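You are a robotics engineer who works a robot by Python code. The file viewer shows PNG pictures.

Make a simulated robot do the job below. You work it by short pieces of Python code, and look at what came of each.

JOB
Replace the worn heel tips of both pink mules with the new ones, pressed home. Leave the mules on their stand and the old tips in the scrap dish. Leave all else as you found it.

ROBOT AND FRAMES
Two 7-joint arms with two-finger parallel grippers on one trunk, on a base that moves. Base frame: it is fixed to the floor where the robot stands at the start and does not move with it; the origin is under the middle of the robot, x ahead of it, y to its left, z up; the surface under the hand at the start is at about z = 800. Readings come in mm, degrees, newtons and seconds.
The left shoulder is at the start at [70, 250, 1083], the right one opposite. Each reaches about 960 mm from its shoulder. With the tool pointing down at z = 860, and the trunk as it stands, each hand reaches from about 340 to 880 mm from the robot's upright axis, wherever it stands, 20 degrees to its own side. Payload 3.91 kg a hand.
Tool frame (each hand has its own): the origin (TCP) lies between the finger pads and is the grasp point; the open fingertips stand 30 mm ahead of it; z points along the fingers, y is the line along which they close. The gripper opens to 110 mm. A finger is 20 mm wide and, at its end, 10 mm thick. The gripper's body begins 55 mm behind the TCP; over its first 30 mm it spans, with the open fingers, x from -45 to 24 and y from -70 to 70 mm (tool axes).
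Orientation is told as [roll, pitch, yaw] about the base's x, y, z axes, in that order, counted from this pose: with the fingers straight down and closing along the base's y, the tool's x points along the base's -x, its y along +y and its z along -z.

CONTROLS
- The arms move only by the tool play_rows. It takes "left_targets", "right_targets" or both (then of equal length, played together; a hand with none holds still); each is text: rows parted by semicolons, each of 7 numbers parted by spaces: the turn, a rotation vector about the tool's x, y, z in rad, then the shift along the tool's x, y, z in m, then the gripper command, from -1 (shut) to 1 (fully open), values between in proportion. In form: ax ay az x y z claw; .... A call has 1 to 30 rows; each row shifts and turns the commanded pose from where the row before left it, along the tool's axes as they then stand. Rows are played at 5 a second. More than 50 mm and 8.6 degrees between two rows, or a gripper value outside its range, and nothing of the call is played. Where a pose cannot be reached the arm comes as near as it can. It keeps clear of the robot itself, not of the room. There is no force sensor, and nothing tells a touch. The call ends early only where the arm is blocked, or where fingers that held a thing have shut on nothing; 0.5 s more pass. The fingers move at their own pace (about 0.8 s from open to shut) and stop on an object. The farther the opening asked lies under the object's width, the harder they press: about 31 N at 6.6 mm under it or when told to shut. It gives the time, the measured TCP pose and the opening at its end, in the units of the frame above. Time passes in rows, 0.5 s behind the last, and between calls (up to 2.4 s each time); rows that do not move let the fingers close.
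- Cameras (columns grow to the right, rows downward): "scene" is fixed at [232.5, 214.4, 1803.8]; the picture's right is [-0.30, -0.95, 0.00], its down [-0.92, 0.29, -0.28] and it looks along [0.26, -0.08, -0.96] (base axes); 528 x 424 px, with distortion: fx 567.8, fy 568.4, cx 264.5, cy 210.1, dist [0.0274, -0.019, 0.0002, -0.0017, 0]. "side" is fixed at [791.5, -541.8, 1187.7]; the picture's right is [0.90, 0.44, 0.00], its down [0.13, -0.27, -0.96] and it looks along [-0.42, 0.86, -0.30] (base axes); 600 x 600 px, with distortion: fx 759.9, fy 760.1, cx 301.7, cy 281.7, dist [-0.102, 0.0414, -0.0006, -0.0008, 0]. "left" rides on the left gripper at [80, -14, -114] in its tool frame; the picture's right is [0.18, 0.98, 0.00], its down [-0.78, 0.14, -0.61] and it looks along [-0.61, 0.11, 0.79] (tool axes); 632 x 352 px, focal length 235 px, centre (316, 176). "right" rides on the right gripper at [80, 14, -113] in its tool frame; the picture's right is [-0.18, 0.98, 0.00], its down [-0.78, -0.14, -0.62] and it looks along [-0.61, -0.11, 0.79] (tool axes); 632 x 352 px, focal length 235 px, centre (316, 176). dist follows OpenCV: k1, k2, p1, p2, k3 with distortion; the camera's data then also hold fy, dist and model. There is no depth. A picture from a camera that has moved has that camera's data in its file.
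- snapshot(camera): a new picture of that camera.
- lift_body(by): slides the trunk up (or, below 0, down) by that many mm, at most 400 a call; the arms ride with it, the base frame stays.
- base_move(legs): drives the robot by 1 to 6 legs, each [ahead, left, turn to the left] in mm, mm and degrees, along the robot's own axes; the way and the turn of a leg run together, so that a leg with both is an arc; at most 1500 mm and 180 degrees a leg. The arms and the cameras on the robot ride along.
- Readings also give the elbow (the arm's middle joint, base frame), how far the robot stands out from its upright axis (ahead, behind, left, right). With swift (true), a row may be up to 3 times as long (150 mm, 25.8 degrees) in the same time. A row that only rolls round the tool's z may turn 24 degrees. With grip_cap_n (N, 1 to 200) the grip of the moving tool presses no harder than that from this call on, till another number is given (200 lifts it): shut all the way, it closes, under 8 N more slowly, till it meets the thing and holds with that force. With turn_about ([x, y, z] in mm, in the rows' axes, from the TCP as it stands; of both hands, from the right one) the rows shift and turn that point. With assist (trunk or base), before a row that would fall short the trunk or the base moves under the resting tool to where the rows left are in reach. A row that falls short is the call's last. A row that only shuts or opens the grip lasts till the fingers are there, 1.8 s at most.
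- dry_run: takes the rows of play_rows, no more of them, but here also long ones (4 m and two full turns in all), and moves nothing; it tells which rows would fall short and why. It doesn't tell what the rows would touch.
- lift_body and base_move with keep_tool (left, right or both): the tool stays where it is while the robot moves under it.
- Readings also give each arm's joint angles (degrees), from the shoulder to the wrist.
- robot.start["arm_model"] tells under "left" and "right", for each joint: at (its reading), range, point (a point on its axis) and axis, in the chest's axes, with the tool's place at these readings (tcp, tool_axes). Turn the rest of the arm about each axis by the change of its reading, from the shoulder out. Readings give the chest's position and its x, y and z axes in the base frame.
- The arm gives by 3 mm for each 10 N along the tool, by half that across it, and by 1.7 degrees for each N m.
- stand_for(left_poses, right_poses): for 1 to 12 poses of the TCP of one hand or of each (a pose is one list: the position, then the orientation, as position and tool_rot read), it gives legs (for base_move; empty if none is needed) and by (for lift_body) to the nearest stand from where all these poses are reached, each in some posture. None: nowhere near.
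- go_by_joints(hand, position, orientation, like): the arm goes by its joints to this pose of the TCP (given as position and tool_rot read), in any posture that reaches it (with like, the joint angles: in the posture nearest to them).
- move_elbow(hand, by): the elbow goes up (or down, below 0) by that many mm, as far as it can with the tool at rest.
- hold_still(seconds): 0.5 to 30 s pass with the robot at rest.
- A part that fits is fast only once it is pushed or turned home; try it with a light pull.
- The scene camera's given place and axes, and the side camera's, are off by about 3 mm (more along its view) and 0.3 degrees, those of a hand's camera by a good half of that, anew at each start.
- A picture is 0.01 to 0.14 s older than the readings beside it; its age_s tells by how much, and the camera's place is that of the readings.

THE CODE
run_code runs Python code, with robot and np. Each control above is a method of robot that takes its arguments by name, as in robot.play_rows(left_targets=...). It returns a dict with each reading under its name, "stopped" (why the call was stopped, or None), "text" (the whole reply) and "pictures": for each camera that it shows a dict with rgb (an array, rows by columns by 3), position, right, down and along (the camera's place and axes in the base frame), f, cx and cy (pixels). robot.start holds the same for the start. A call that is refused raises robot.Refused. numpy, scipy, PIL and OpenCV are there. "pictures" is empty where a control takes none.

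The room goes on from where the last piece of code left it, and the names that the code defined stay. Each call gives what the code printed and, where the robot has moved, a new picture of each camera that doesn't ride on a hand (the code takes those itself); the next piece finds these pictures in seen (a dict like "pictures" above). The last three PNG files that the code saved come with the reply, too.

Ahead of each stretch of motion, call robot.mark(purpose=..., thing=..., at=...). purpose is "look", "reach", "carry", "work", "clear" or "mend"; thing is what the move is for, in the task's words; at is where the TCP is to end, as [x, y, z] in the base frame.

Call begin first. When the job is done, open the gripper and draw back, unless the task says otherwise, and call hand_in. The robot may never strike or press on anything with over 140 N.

Request:
begin()

```text
The code runs in /workdir/runs/start0.
t: 0.0
left_position: [538.8, 445.4, 1074.9]
left_tool_rot: [0.0, 0.0, 0.0]
left_width: 109.9
left_joint angles: [-26.8, 123.5, 31.7, 98.1, 119.2, -86.4, 23.9]
left_elbow: [188.2, 580.3, 1277.0]
right_position: [578.5, -16.4, 1106.6]
right_tool_rot: [-0.1, 0.1, -0.1]
right_width: 110.0
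right_joint angles: [100.3, 15.5, -71.3, 85.1, -81.4, 111.8, -107.2]
right_elbow: [453.2, -340.3, 1156.2]
trunk travel left (down, up): [-518.0, 422.0]
robot x, y, heading: [-2.0, 3.6, -0.1]
stands out: [627.0, 290.0, 664.0, 416.0]
chest position: [4.6, 0.8, 1082.7]
chest axes: [[1.0, 0.0, -0.0038], [0.0, 1.0, -0.0014], [0.0038, 0.0014, 1.0]]
at 0 s; pictures: scene, side
```

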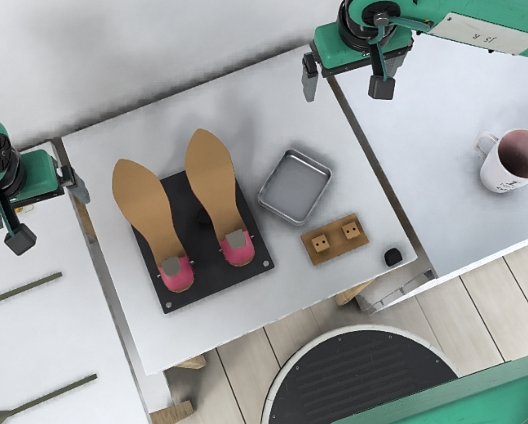

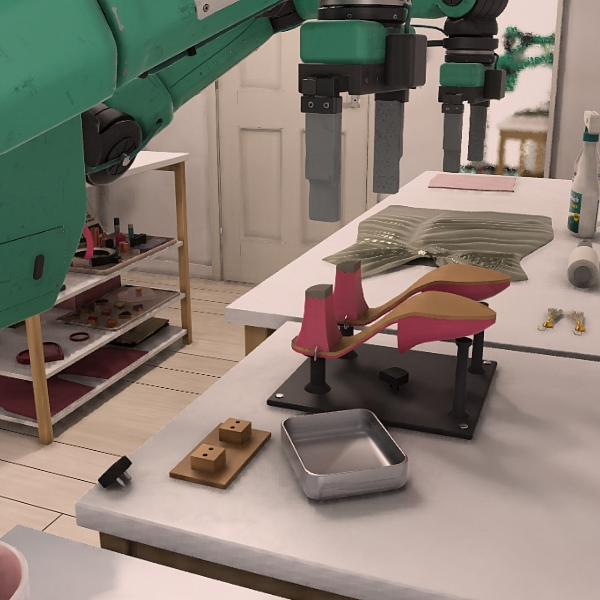

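```python
import cv2, json
from PIL import Image
print(robot.start.keys())
print(robot.start['text'])
print(robot.start['arm_model'])
for k,p in robot.start['pictures'].items():
    print(k,{a:b for a,b in p.items() if a!='rgb'})
def crop(p,box,s,name):
    rgb=p['rgb'] if isinstance(p,dict) else p
    im=Image.fromarray(rgb).crop(box)
    im=im.resize((im.width*s,im.height*s),Image.BICUBIC); im.save(name)
P=robot.start['pictures']
crop(P['scene'],(100,110,430,330),4,'a.png')
crop(P['side'],(80,230,530,530),3,'b.png')
```

```text
dict_keys(['stopped', 'text', 't', 'left_position', 'left_tool_rot', 'left_width', 'left_joint angles', 'left_elbow', 'right_position', 'right_tool_rot', 'right_width', 'right_joint angles', 'right_elbow', 'trunk travel left (down, up)', 'robot x, y, heading', 'stands out', 'chest position', 'chest axes', 'pictures', 'arm_model'])
t: 0.0
left_position: [538.8, 445.4, 1074.9]
left_tool_rot: [0.0, 0.0, 0.0]
left_width: 109.9
left_joint angles: [-26.8, 123.5, 31.7, 98.1, 119.2, -86.4, 23.9]
left_elbow: [188.2, 580.3, 1277.0]
right_position: [578.5, -16.4, 1106.6]
right_tool_rot: [-0.1, 0.1, -0.1]
right_width: 110.0
right_joint angles: [100.3, 15.5, -71.3, 85.1, -81.4, 111.8, -107.2]
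right_elbow: [453.2, -340.3, 1156.2]
trunk travel left (down, up): [-518.0, 422.0]
robot x, y, heading: [-2.0, 3.6, -0.1]
stands out: [627.0, 290.0, 664.0, 416.0]
chest position: [4.6, 0.8, 1082.7]
chest axes: [[1.0, 0.0, -0.0038], [0.0, 1.0, -0.0014], [0.0038, 0.0014, 1.0]]
{'left': {'at': [-26.79, 123.5, 31.74, 98.08, 119.2, -86.36, 23.93], 'range': [[-66.0, 170.0], [-23.0, 147.0], [-147.0, 147.0], [2.0, 144.0], [-164.0, 164.0], [-115.0, 115.0], [-172.0, 172.0]], 'point': [[65.9, 172.9, 0.8], [65.9, 248.5, 0.9], [95.5, 348.4, 60.3], [183.7, 575.9, 199.1], [299.4, 543.7, 202.0], [529.0, 441.9, 187.4], [529.4, 442.1, 132.4]], 'axis': [[0.0, -1.0, -0.0014], [0.8944, 0.0006, -0.4473], [-0.2469, -0.8332, -0.4948], [0.1533, 0.4706, -0.8689], [-0.9127, 0.4045, 0.0581], [-0.4055, -0.9141, -0.0051], [-0.0071, -0.0024, 1.0]], 'slides': [False, False, False, False, False, False, False], 'tcp': [530.4, 442.4, -2.6], 'tool_axes': [[-1.0, -0.0001, -0.0071], [-0.0001, 1.0, 0.0024], [0.0071, 0.0024, -1.0]]}, 'right': {'at': [100.28, 15.54, -71.34, 85.12, -81.43, 111.85, -107.15], 'range': [[-66.0, 170.0], [-23.0, 147.0], [-147.0, 147.0], [2.0, 144.0], [-164.0, 164.0], [-115.0, 115.0], [-172.0, 172.0]], 'point': [[65.9, -175.9, 0.3], [65.9, -251.5, 0.2], [179.5, -283.7, 21.3], [448.6, -340.5, 77.6], [499.3, -242.5, 124.9], [567.5, -19.6, 219.5], [567.9, -19.4, 164.5]], 'axis': [[0.0, -1.0, -0.0014], [0.1823, 0.0014, -0.9832], [0.9473, -0.2681, 0.1752], [-0.257, -0.3096, 0.9155], [0.2711, 0.8862, 0.3758], [-0.9555, 0.2948, -0.0058], [0.0067, 0.002, -1.0]], 'slides': [False, False, False, False, False, False, False], 'tcp': [568.8, -19.2, 29.5], 'tool_axes': [[-1.0, -0.0001, -0.0067], [-0.0002, 1.0, 0.002], [0.0067, 0.002, -1.0]]}}
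scene {'position': array([ 232.5,  214.4, 1803.8]), 'right': array([-0.3033, -0.9529,  0.    ]), 'down': array([-0.9158,  0.2915, -0.2762]), 'along': array([ 0.2632, -0.0838, -0.9611]), 'f': 567.8, 'cx': 264.5, 'cy': 210.1, 'fy': 568.4, 'dist': array([ 0.0274, -0.019 ,  0.0002, -0.0017,  0.    ]), 'model': 'radial', 'age_s': 0.094}
right {'position': array([ 4.9870e+02, -6.0000e-01,  1.2218e+03]), 'right': array([1.782e-01, 9.840e-01, 7.000e-04]), 'down': array([ 0.7762, -0.141 ,  0.6146]), 'along': array([ 0.6048, -0.1089, -0.7889]), 'f': 235.4, 'cx': 316.0, 'cy': 176.0, 'age_s': 0.082}
left {'position': array([ 458.6,  432. , 1188.8]), 'right': array([-0.1787,  0.9839, -0.002 ]), 'down': array([0.776 , 0.1422, 0.6146]), 'along': array([ 0.605 ,  0.1082, -0.7888]), 'f': 235.4, 'cx': 316.0, 'cy': 176.0, 'age_s': 0.106}
side {'position': array([ 791.5, -541.8, 1187.7]), 'right': array([0.8959, 0.4442, 0.    ]), 'down': array([ 0.1315, -0.2652, -0.9552]), 'along': array([-0.4243,  0.8558, -0.296 ]), 'f': 759.9, 'cx': 301.7, 'cy': 281.7, 'fy': 760.1, 'dist': array([-0.102 ,  0.0414, -0.0006, -0.0008,  0.    ]), 'model': 'radial', 'age_s': 0.082}
at 0 s; pictures: a.png, b.png
```

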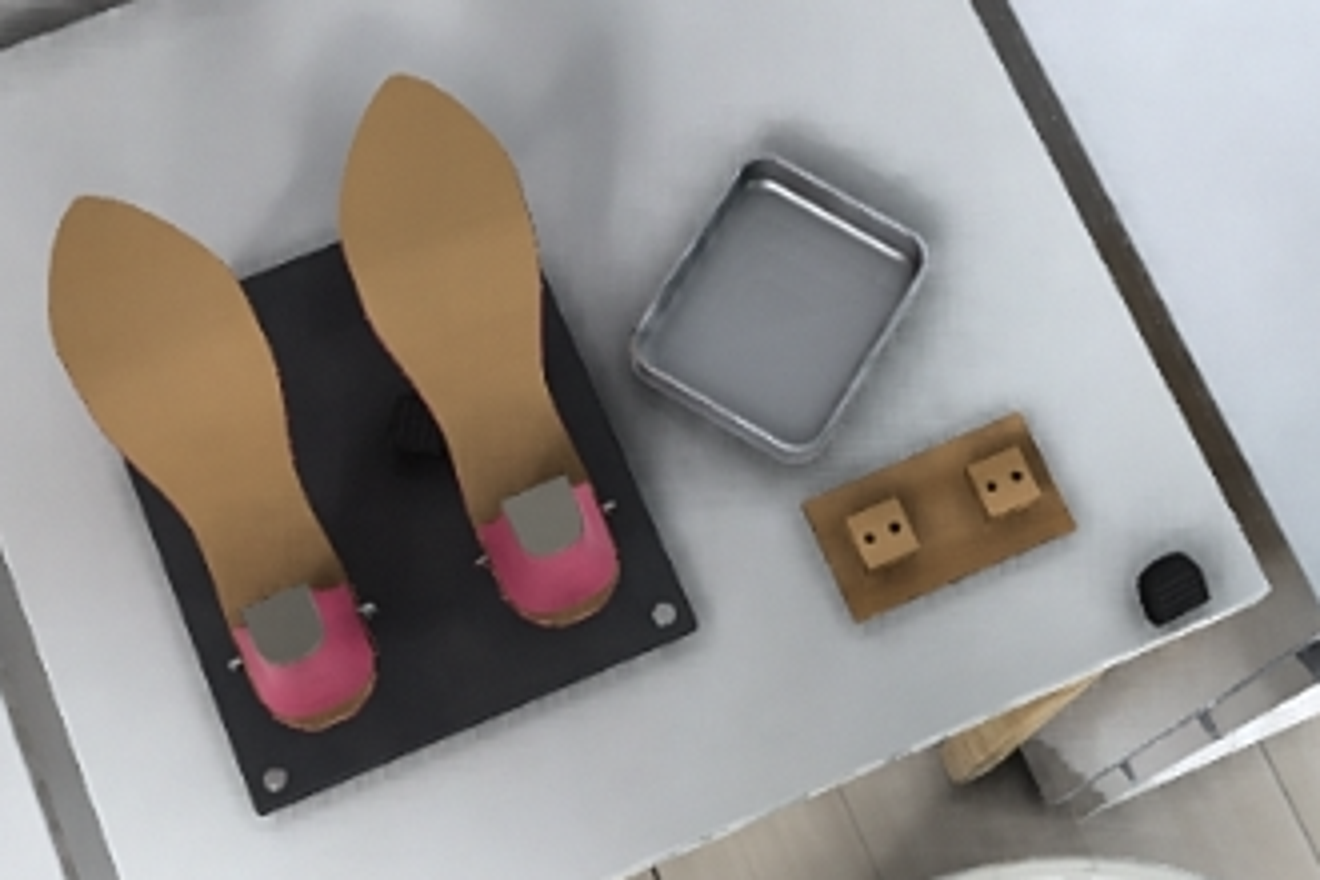

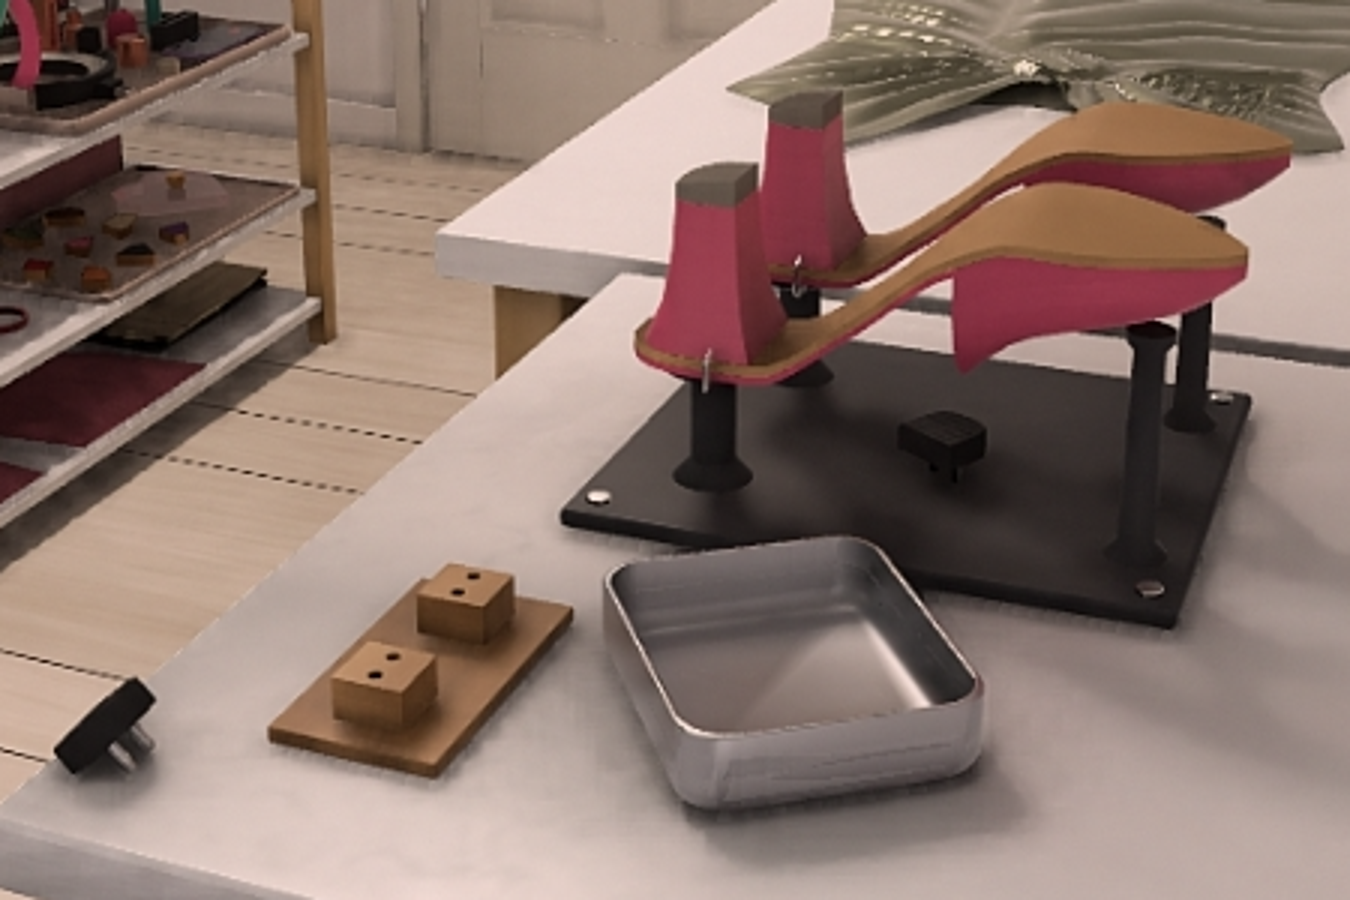

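```python
r=robot.snapshot(camera='right'); pr=r['pictures']['right']
l=robot.snapshot(camera='left'); pl=l['pictures']['left']
crop(pr,(0,0,632,352),2,'a.png'); crop(pl,(0,0,632,352),2,'b.png')
def cropg(p,box,s,name,g=0.5):
    rgb=p['rgb'] if isinstance(p,dict) else p
    rgb=(255*(rgb/255.)**g).astype(np.uint8)
    crop(rgb,box,s,name)
a=Image.new('RGB',(1440,1440))
for i,(k,b) in enumerate([('side',(365,350,425,410)),('side',(85,440,145,500)),('scene',(180,190,240,250)),('scene',(365,230,425,290))]):
    cropg(P[k],b,12,'t.png'); a.paste(Image.open('t.png'),((i%2)*720,(i//2)*720))
import os; os.remove('t.png')
a.save('c.png')
```

```text
at 0 s; pictures: a.png, b.png, c.png
```

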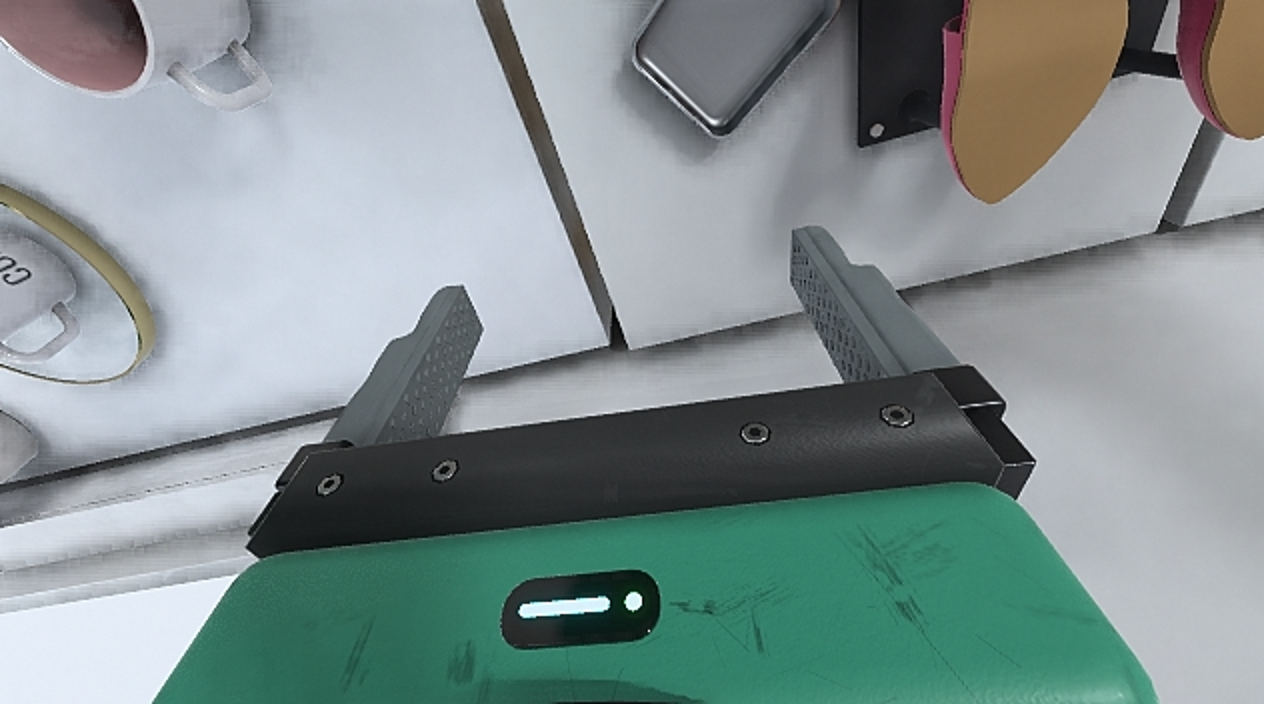

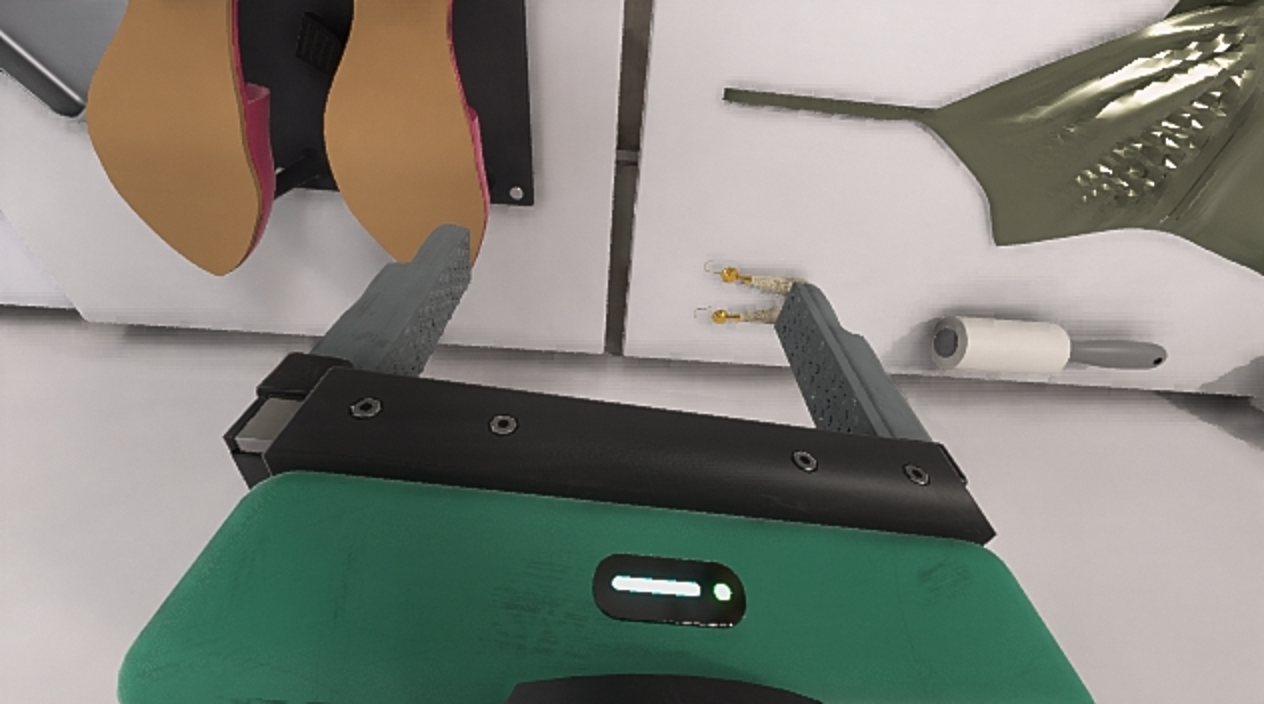

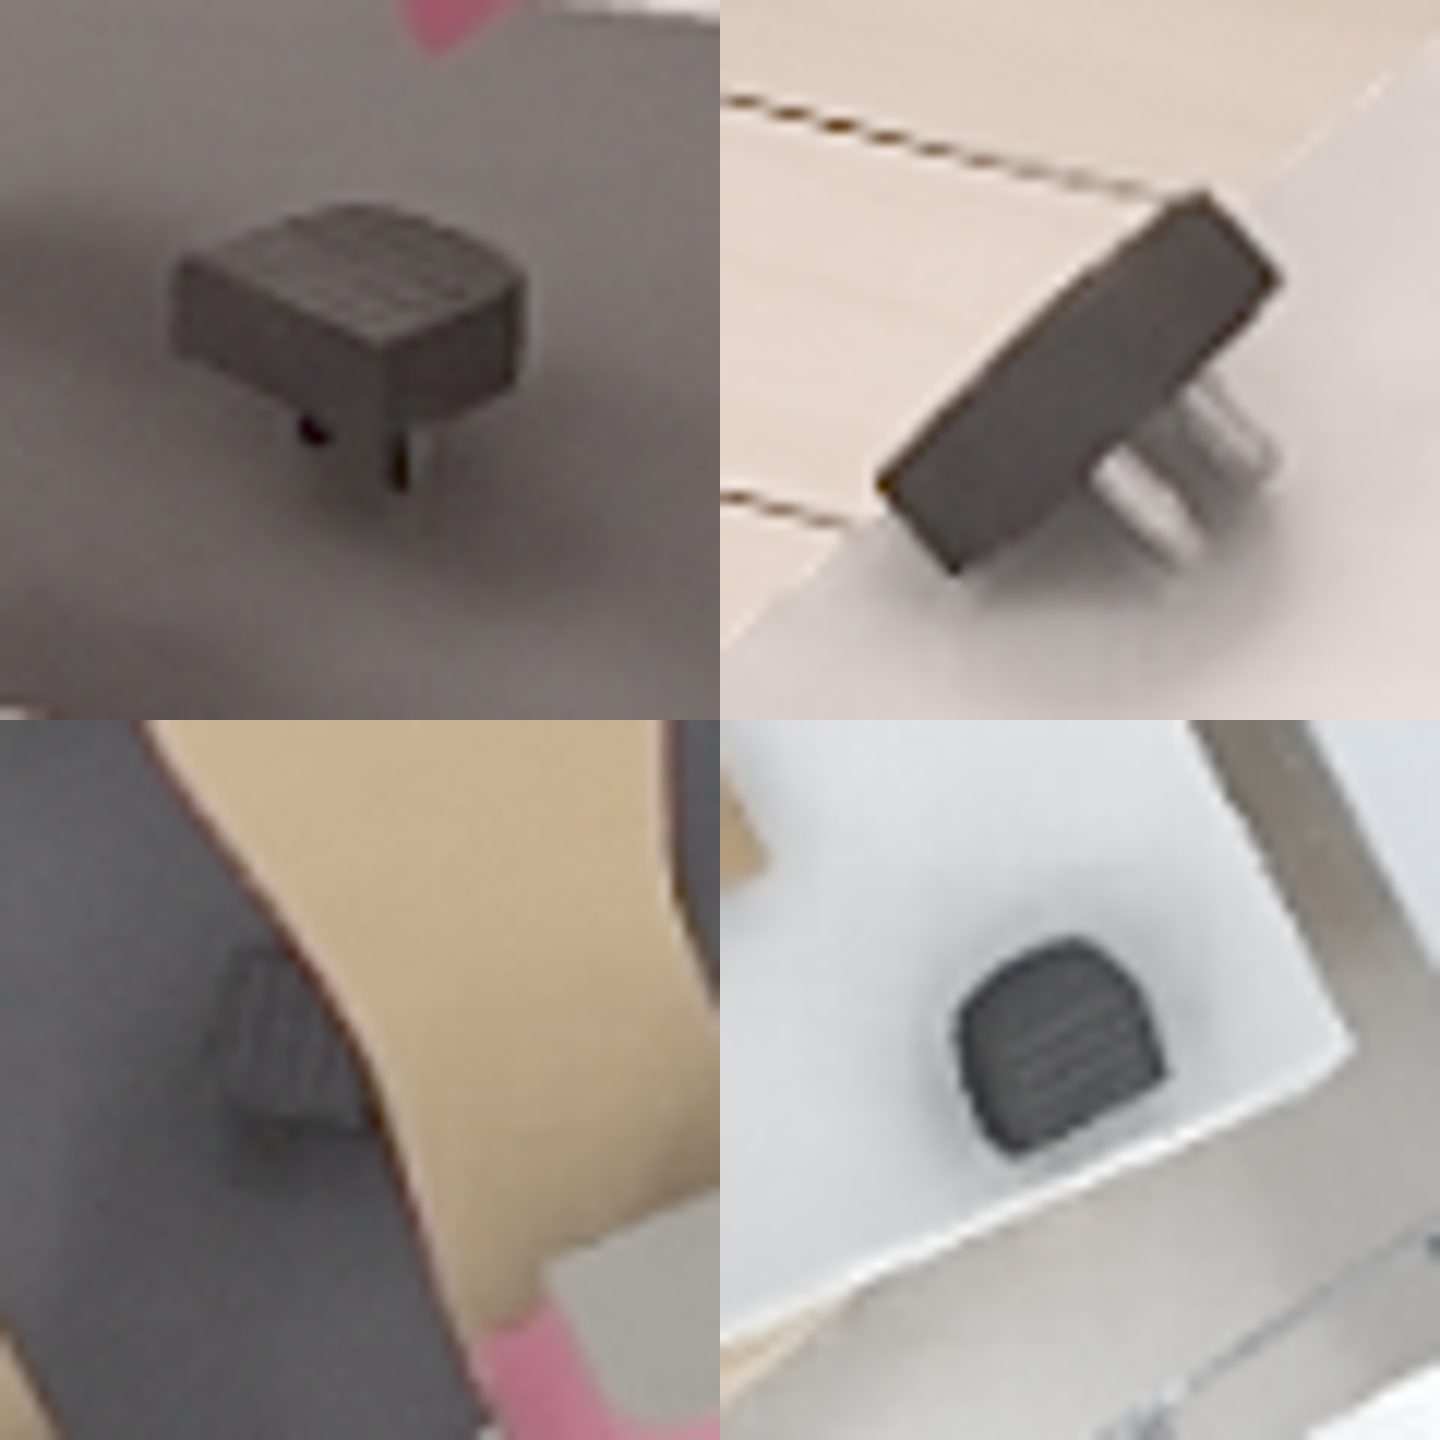

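```python
from scipy.spatial.transform import Rotation as Rot
from scipy.optimize import least_squares
np.set_printoptions(precision=2,suppress=True)
def camK(p):
    return np.array([[p['f'],0,p['cx']],[0,p.get('fy',p['f']),p['cy']],[0,0,1.]]), np.array(p.get('dist',np.zeros(5)),float)
def camR(p):
    M=np.array([p['right'],p['down'],p['along']],float)
    u,s,vt=np.linalg.svd(M); return u@vt
def ray(p,uv):
    K,D=camK(p)
    n=cv2.undistortPoints(np.array([[uv]],float),K,D)[0,0]
    d=camR(p).T@np.array([n[0],n[1],1.]); return np.array(p['position'],float),d/np.linalg.norm(d)
def proj(p,X):
    K,D=camK(p); X=np.atleast_2d(np.array(X,float))
    Xc=(X-p['position'])@camR(p).T
    return cv2.projectPoints(Xc,np.zeros(3),np.zeros(3),K,D)[0][:,0]
def onz(p,uv,z):
    o,d=ray(p,uv); return o+d*(z-o[2])/d[2]
def tri(*obs):
    A=np.zeros((3,3));b=np.zeros(3)
    for p,uv in obs:
        o,d=ray(p,uv);M=np.eye(3)-np.outer(d,d);A+=M;b+=M@o
    X=np.linalg.solve(A,b)
    return X,[np.round(proj(p,X)[0]-uv,1) for p,uv in obs]
S,D_=P['scene'],P['side']
sa=lambda x,y:(100+(x+.5)/4-.5,110+(y+.5)/4-.5)
sb=lambda x,y:(80+(x+.5)/3-.5,230+(y+.5)/3-.5)
for n,a,b in [('screw',(663,614),(598,496)),('h1',(869,538),(473,576)),('h2',(895,527),(458,592)),('h3',(991,486),(393,657)),('h4',(1016,476),(375,675)),
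  ('wood',(1077,528),(270,728)),('wood',(1018,412),(436,765)),('plate',(696,627),(561,513)),('tipR fr',(568,474),(756,163)),('tipL fr',(310,584),(841,93))]:
    print(n,tri((S,sa(*a)),(D_,sb(*b))))
def grid(p,box,s,name,g=1.0,pts=None):
    rgb=(255*(p['rgb']/255.)**g).astype(np.uint8)
    im=Image.fromarray(rgb).crop(box); im=np.array(im.resize((im.width*s,im.height*s),Image.BICUBIC))
    st=10 if s>=5 else 20
    for x in range((box[0]//st+1)*st,box[2],st):
        X=int((x-box[0]+.5)*s); cv2.line(im,(X,0),(X,8),(255,255,0),1); cv2.putText(im,str(x),(X-12,20),0,.4,(255,255,0),1)
    for y in range((box[1]//st+1)*st,box[3],st):
        Y=int((y-box[1]+.5)*s); cv2.line(im,(0,Y),(8,Y),(255,255,0),1); cv2.putText(im,str(y),(10,Y+4),0,.4,(255,255,0),1)
    if pts is not None:
        for uv in proj(p,pts):
            cv2.circle(im,(int(round((uv[0]-box[0]+.5)*s-.5)),int(round((uv[1]-box[1]+.5)*s-.5))),1,(0,255,0),-1)
    if name: Image.fromarray(im).save(name)
    return im
grid(S,(145,215,265,305),10,'a.png'); grid(D_,(285,250,385,370),10,'b.png'); grid(pl,(120,0,200,60),12,'c.png',.5);
```

```text
screw (array([413.76, 156.7 , 805.13]), [array([-0.9, -0.8]), array([-1.8,  0.3])])
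h1 (array([416.4 ,  59.87, 816.99]), [array([-1. , -0.8]), array([-2.1,  0.2])])
h2 (array([417.76,  47.33, 817.08]), [array([-1. , -0.8]), array([-2.3,  0.3])])
h3 (array([422.22,   0.14, 817.15]), [array([-1. , -0.7]), array([-2.2,  0.2])])
h4 (array([423.21, -12.05, 817.11]), [array([-1. , -0.7]), array([-2.3,  0.2])])
wood (array([395.61, -33.09, 801.48]), [array([-1.3, -0.9]), array([-3. ,  0.2])])
wood (array([454.47, -26.98, 801.31]), [array([-1. , -0.7]), array([-2.5,  0.3])])
plate (array([404.36, 144.25, 801.35]), [array([-0.9, -0.8]), array([-1.8,  0.3])])
tipR fr (array([459.76, 185.35, 935.94]), [array([-3.3, -3.4]), array([-6.6,  1.3])])
tipL fr (array([448.99, 293.85, 933.77]), [array([-3.3, -3.7]), array([-6.1,  1.5])])
at 0 s; pictures: a.png, b.png, c.png
```

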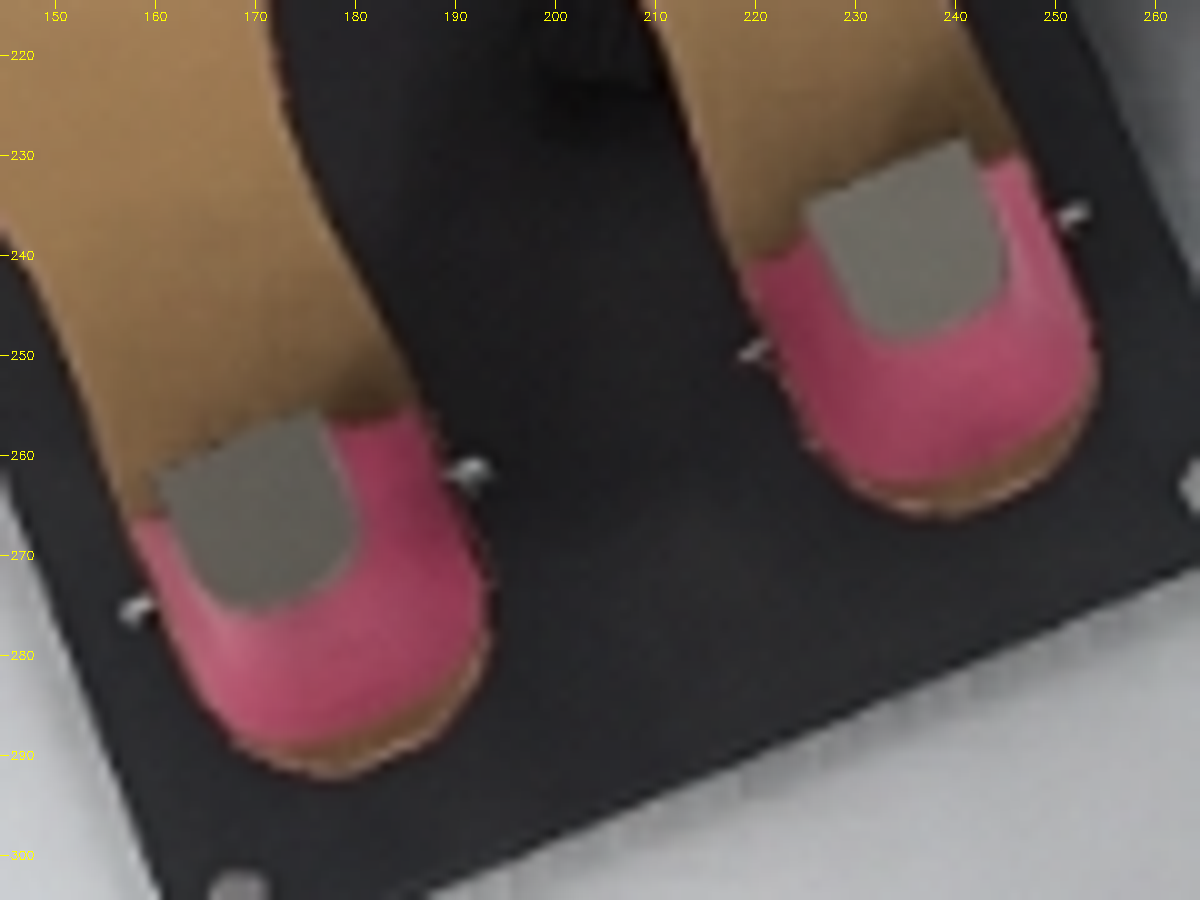

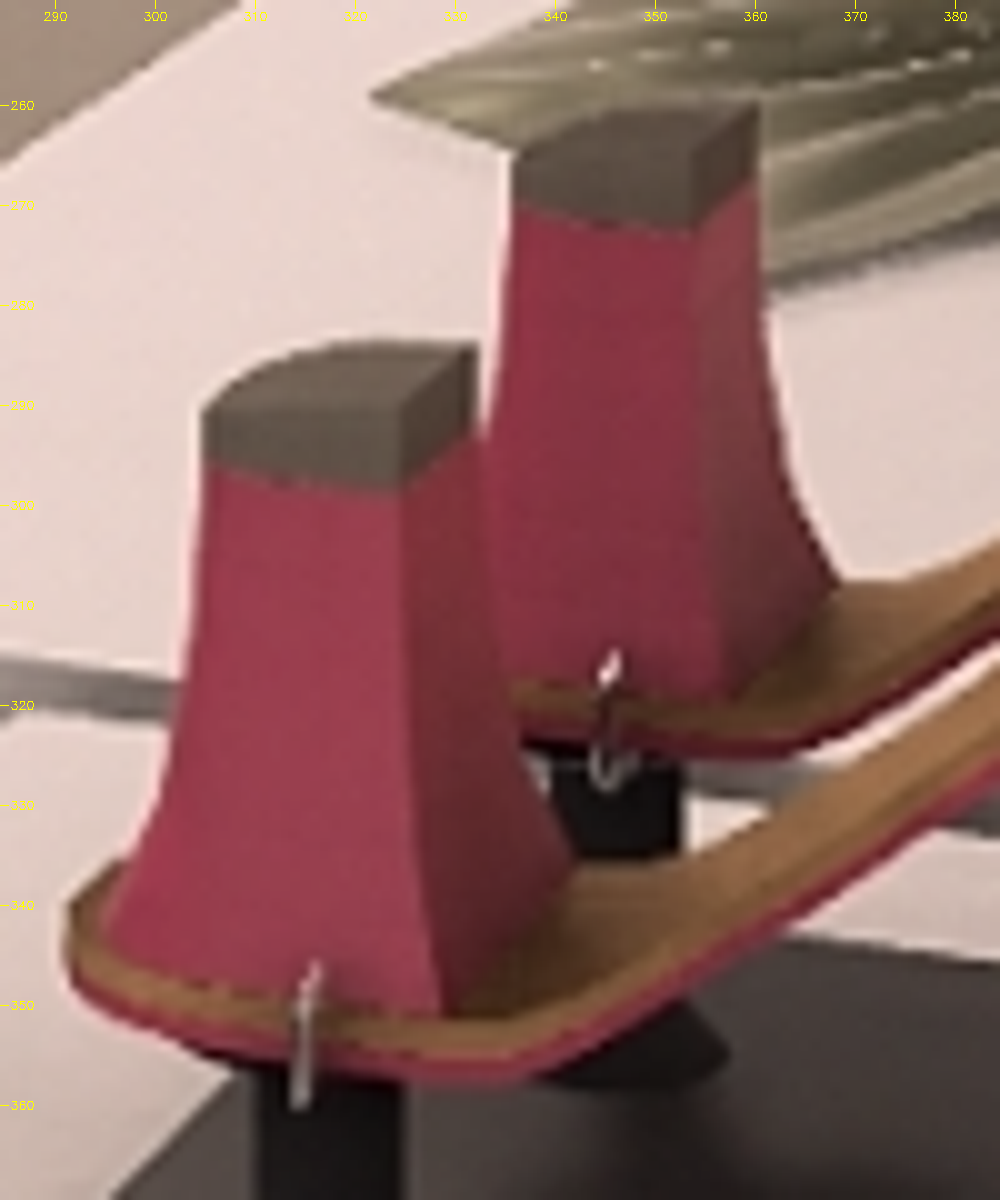

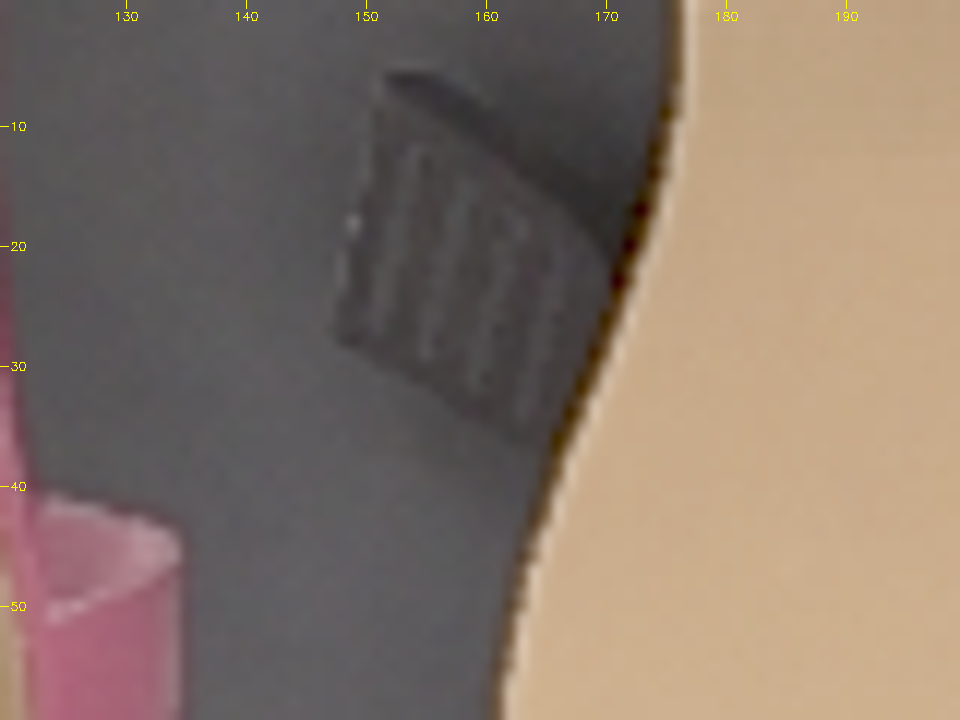

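```python
for n,a,b in [('R fr',(241.2,228.3),(324.5,290.3)),('R fl',(224.7,234.7),(332.2,283.7)),('L fr',(176.3,255.3),(353.7,264.8)),('L fl',(159.8,261.8),(360.2,259.7))]:
    print(n,tri((S,a),(D_,b)))
print('B near-x corner',tri((D_,(379.9,370.8)),(pl,(151.3,7))))
print('B far-x corner',tri((D_,(396.6,378.3)),(pl,(147.5,27.7))))
print('screw far left', tri((D_,sb(1221,397)),(pl,(258,96.3))))
print('screw far right', tri((D_,sb(1150,588)),(pr,(438,65))))
print('toe R',tri((S,sa(398,73)),(D_,sb(1247,250)),(pr,(495.5,101.5)),(pl,(111,137))))
print('toe L',tri((S,sa(85,196)),(D_,sb(1291,143))))
grid(D_,(370,355,420,405),20,'a.png',.5); grid(S,(185,195,225,235),24,'b.png',.4); grid(S,(375,238,415,278),24,'c.png',.5);
```

```text
R fr (array([456.94, 183.76, 929.69]), [array([-1.2, -1.2]), array([-2.4,  0.5])])
R fl (array([454.47, 211.39, 929.34]), [array([-0.9, -1. ]), array([-1.8,  0.4])])
L fr (array([446.25, 293.12, 929.52]), [array([-1.2, -1.3]), array([-2.1,  0.5])])
L fl (array([444.06, 320.23, 929.05]), [array([-1.1, -1.2]), array([-1.9,  0.5])])
B near-x corner (array([510.26, 230.42, 825.43]), [array([-0.5, -0. ]), array([0.3, 0.5])])
B far-x corner (array([534.72, 219.82, 825.  ]), [array([-0.5, -0. ]), array([0.2, 0.5])])
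screw far left (array([607.75, 361.6 , 804.05]), [array([ 0., -0.]), array([-0., -0.])])
screw far right (array([626.08, 179.81, 804.62]), [array([ 0.7, -0.3]), array([-0.2, -0.4])])
toe R (array([644.77, 202.16, 927.11]), [array([-2.4, -0.8]), array([-0.2,  0.1]), array([-1.9, -1.4]), array([-2.1, -0.3])])
toe L (array([630.58, 337.09, 926.17]), [array([-0.7, -1. ]), array([-1.6,  0.6])])
at 0 s; pictures: a.png, b.png, c.png
```

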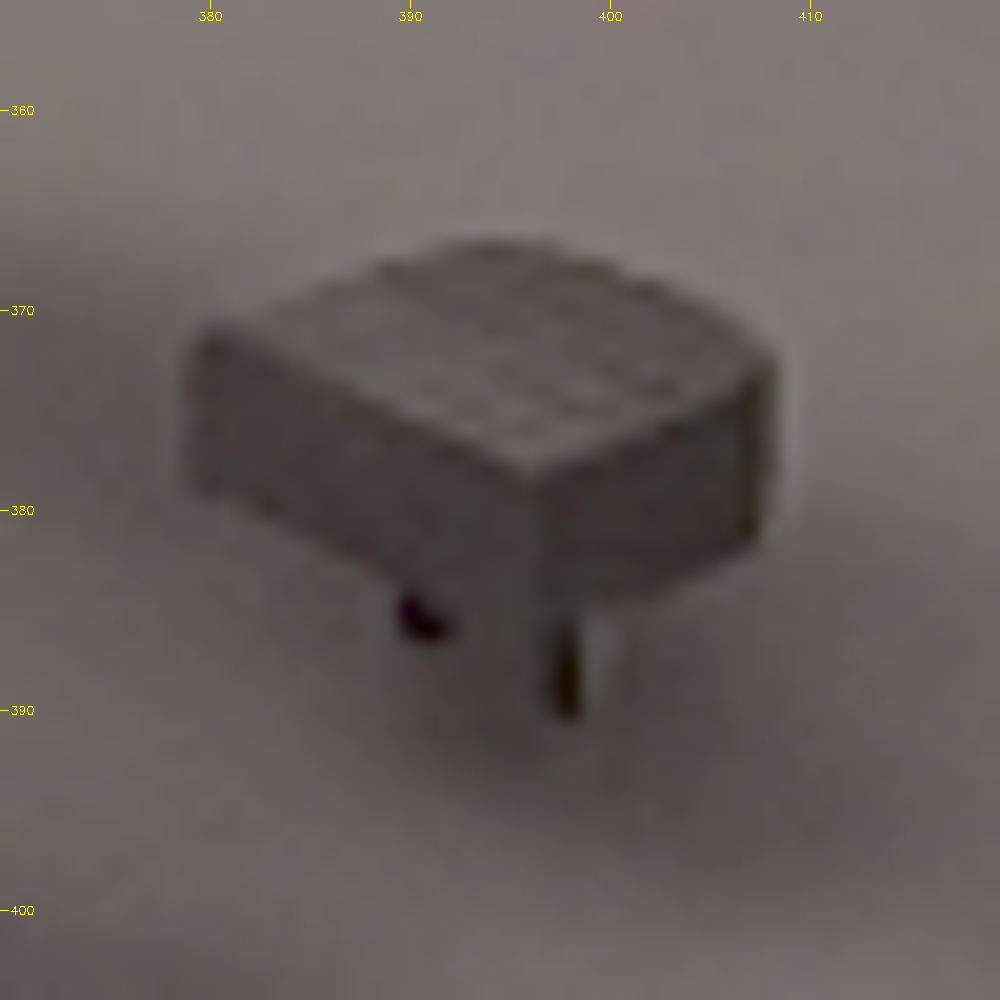

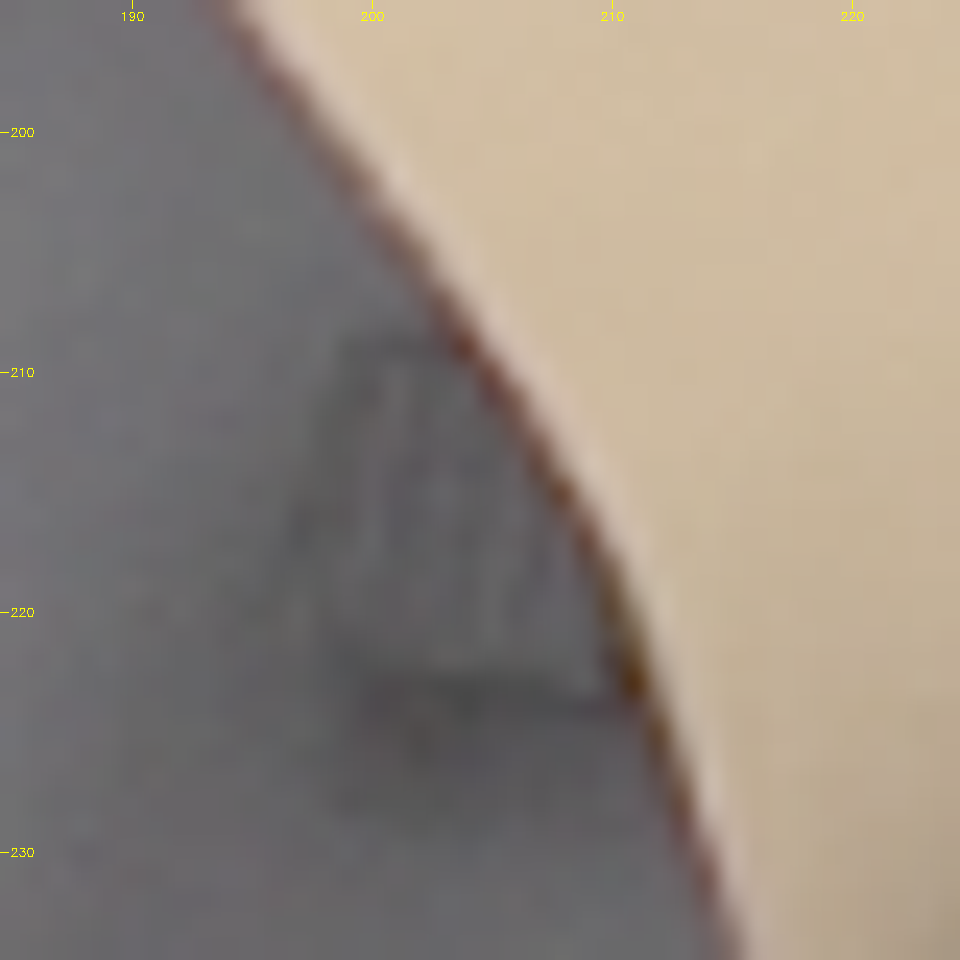

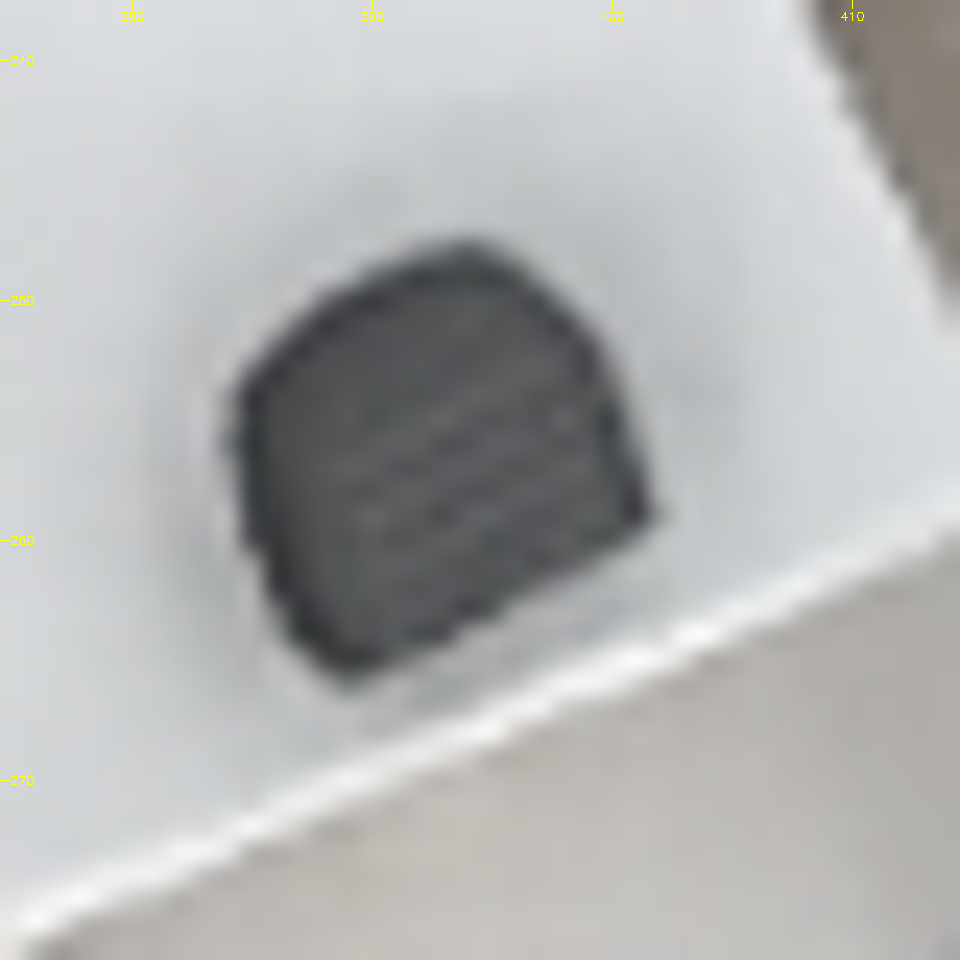

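```python
R0=np.diag([-1.,1,-1])
def Rof(rpy): return Rot.from_euler('xyz',rpy,degrees=True).as_matrix()@R0
def rpyof(R): return Rot.from_matrix(R@R0.T).as_euler('xyz',degrees=True)
def pose(r,h='right'): return np.array(r[h+'_position'],float),Rof(r[h+'_tool_rot'])
def boxpts(x,y,z,st=2):
    out=[]
    for a in x:
        for b in y: out+=[[a,b,c] for c in np.arange(z[0],z[1]+.1,st)]
        for c in z: out+=[[a,b,c] for b in np.arange(y[0],y[1]+.1,st)]
    for b in y:
        for c in z: out+=[[a,b,c] for a in np.arange(x[0],x[1]+.1,st)]
    return np.array(out,float)
G=np.vstack([boxpts((-45,24),(-70,70),(-85,-55)),boxpts((-10,10),(55,65),(-55,30)),boxpts((-10,10),(-65,-55),(-55,30)),[[80,14,-113]]])
p,R=pose(robot.start); p2,R2=pose(robot.start,'left')
W=np.vstack([G@R.T+p,G@R2.T+p2])
grid(D_,(270,0,530,240),5,'a.png',.7,W); grid(S,(290,0,440,110),9,'b.png',.7,W); grid(pr,(0,0,632,352),2,'c.png',.7,G@R.T+p);
```

```text
at 0 s; pictures: a.png, b.png, c.png
```

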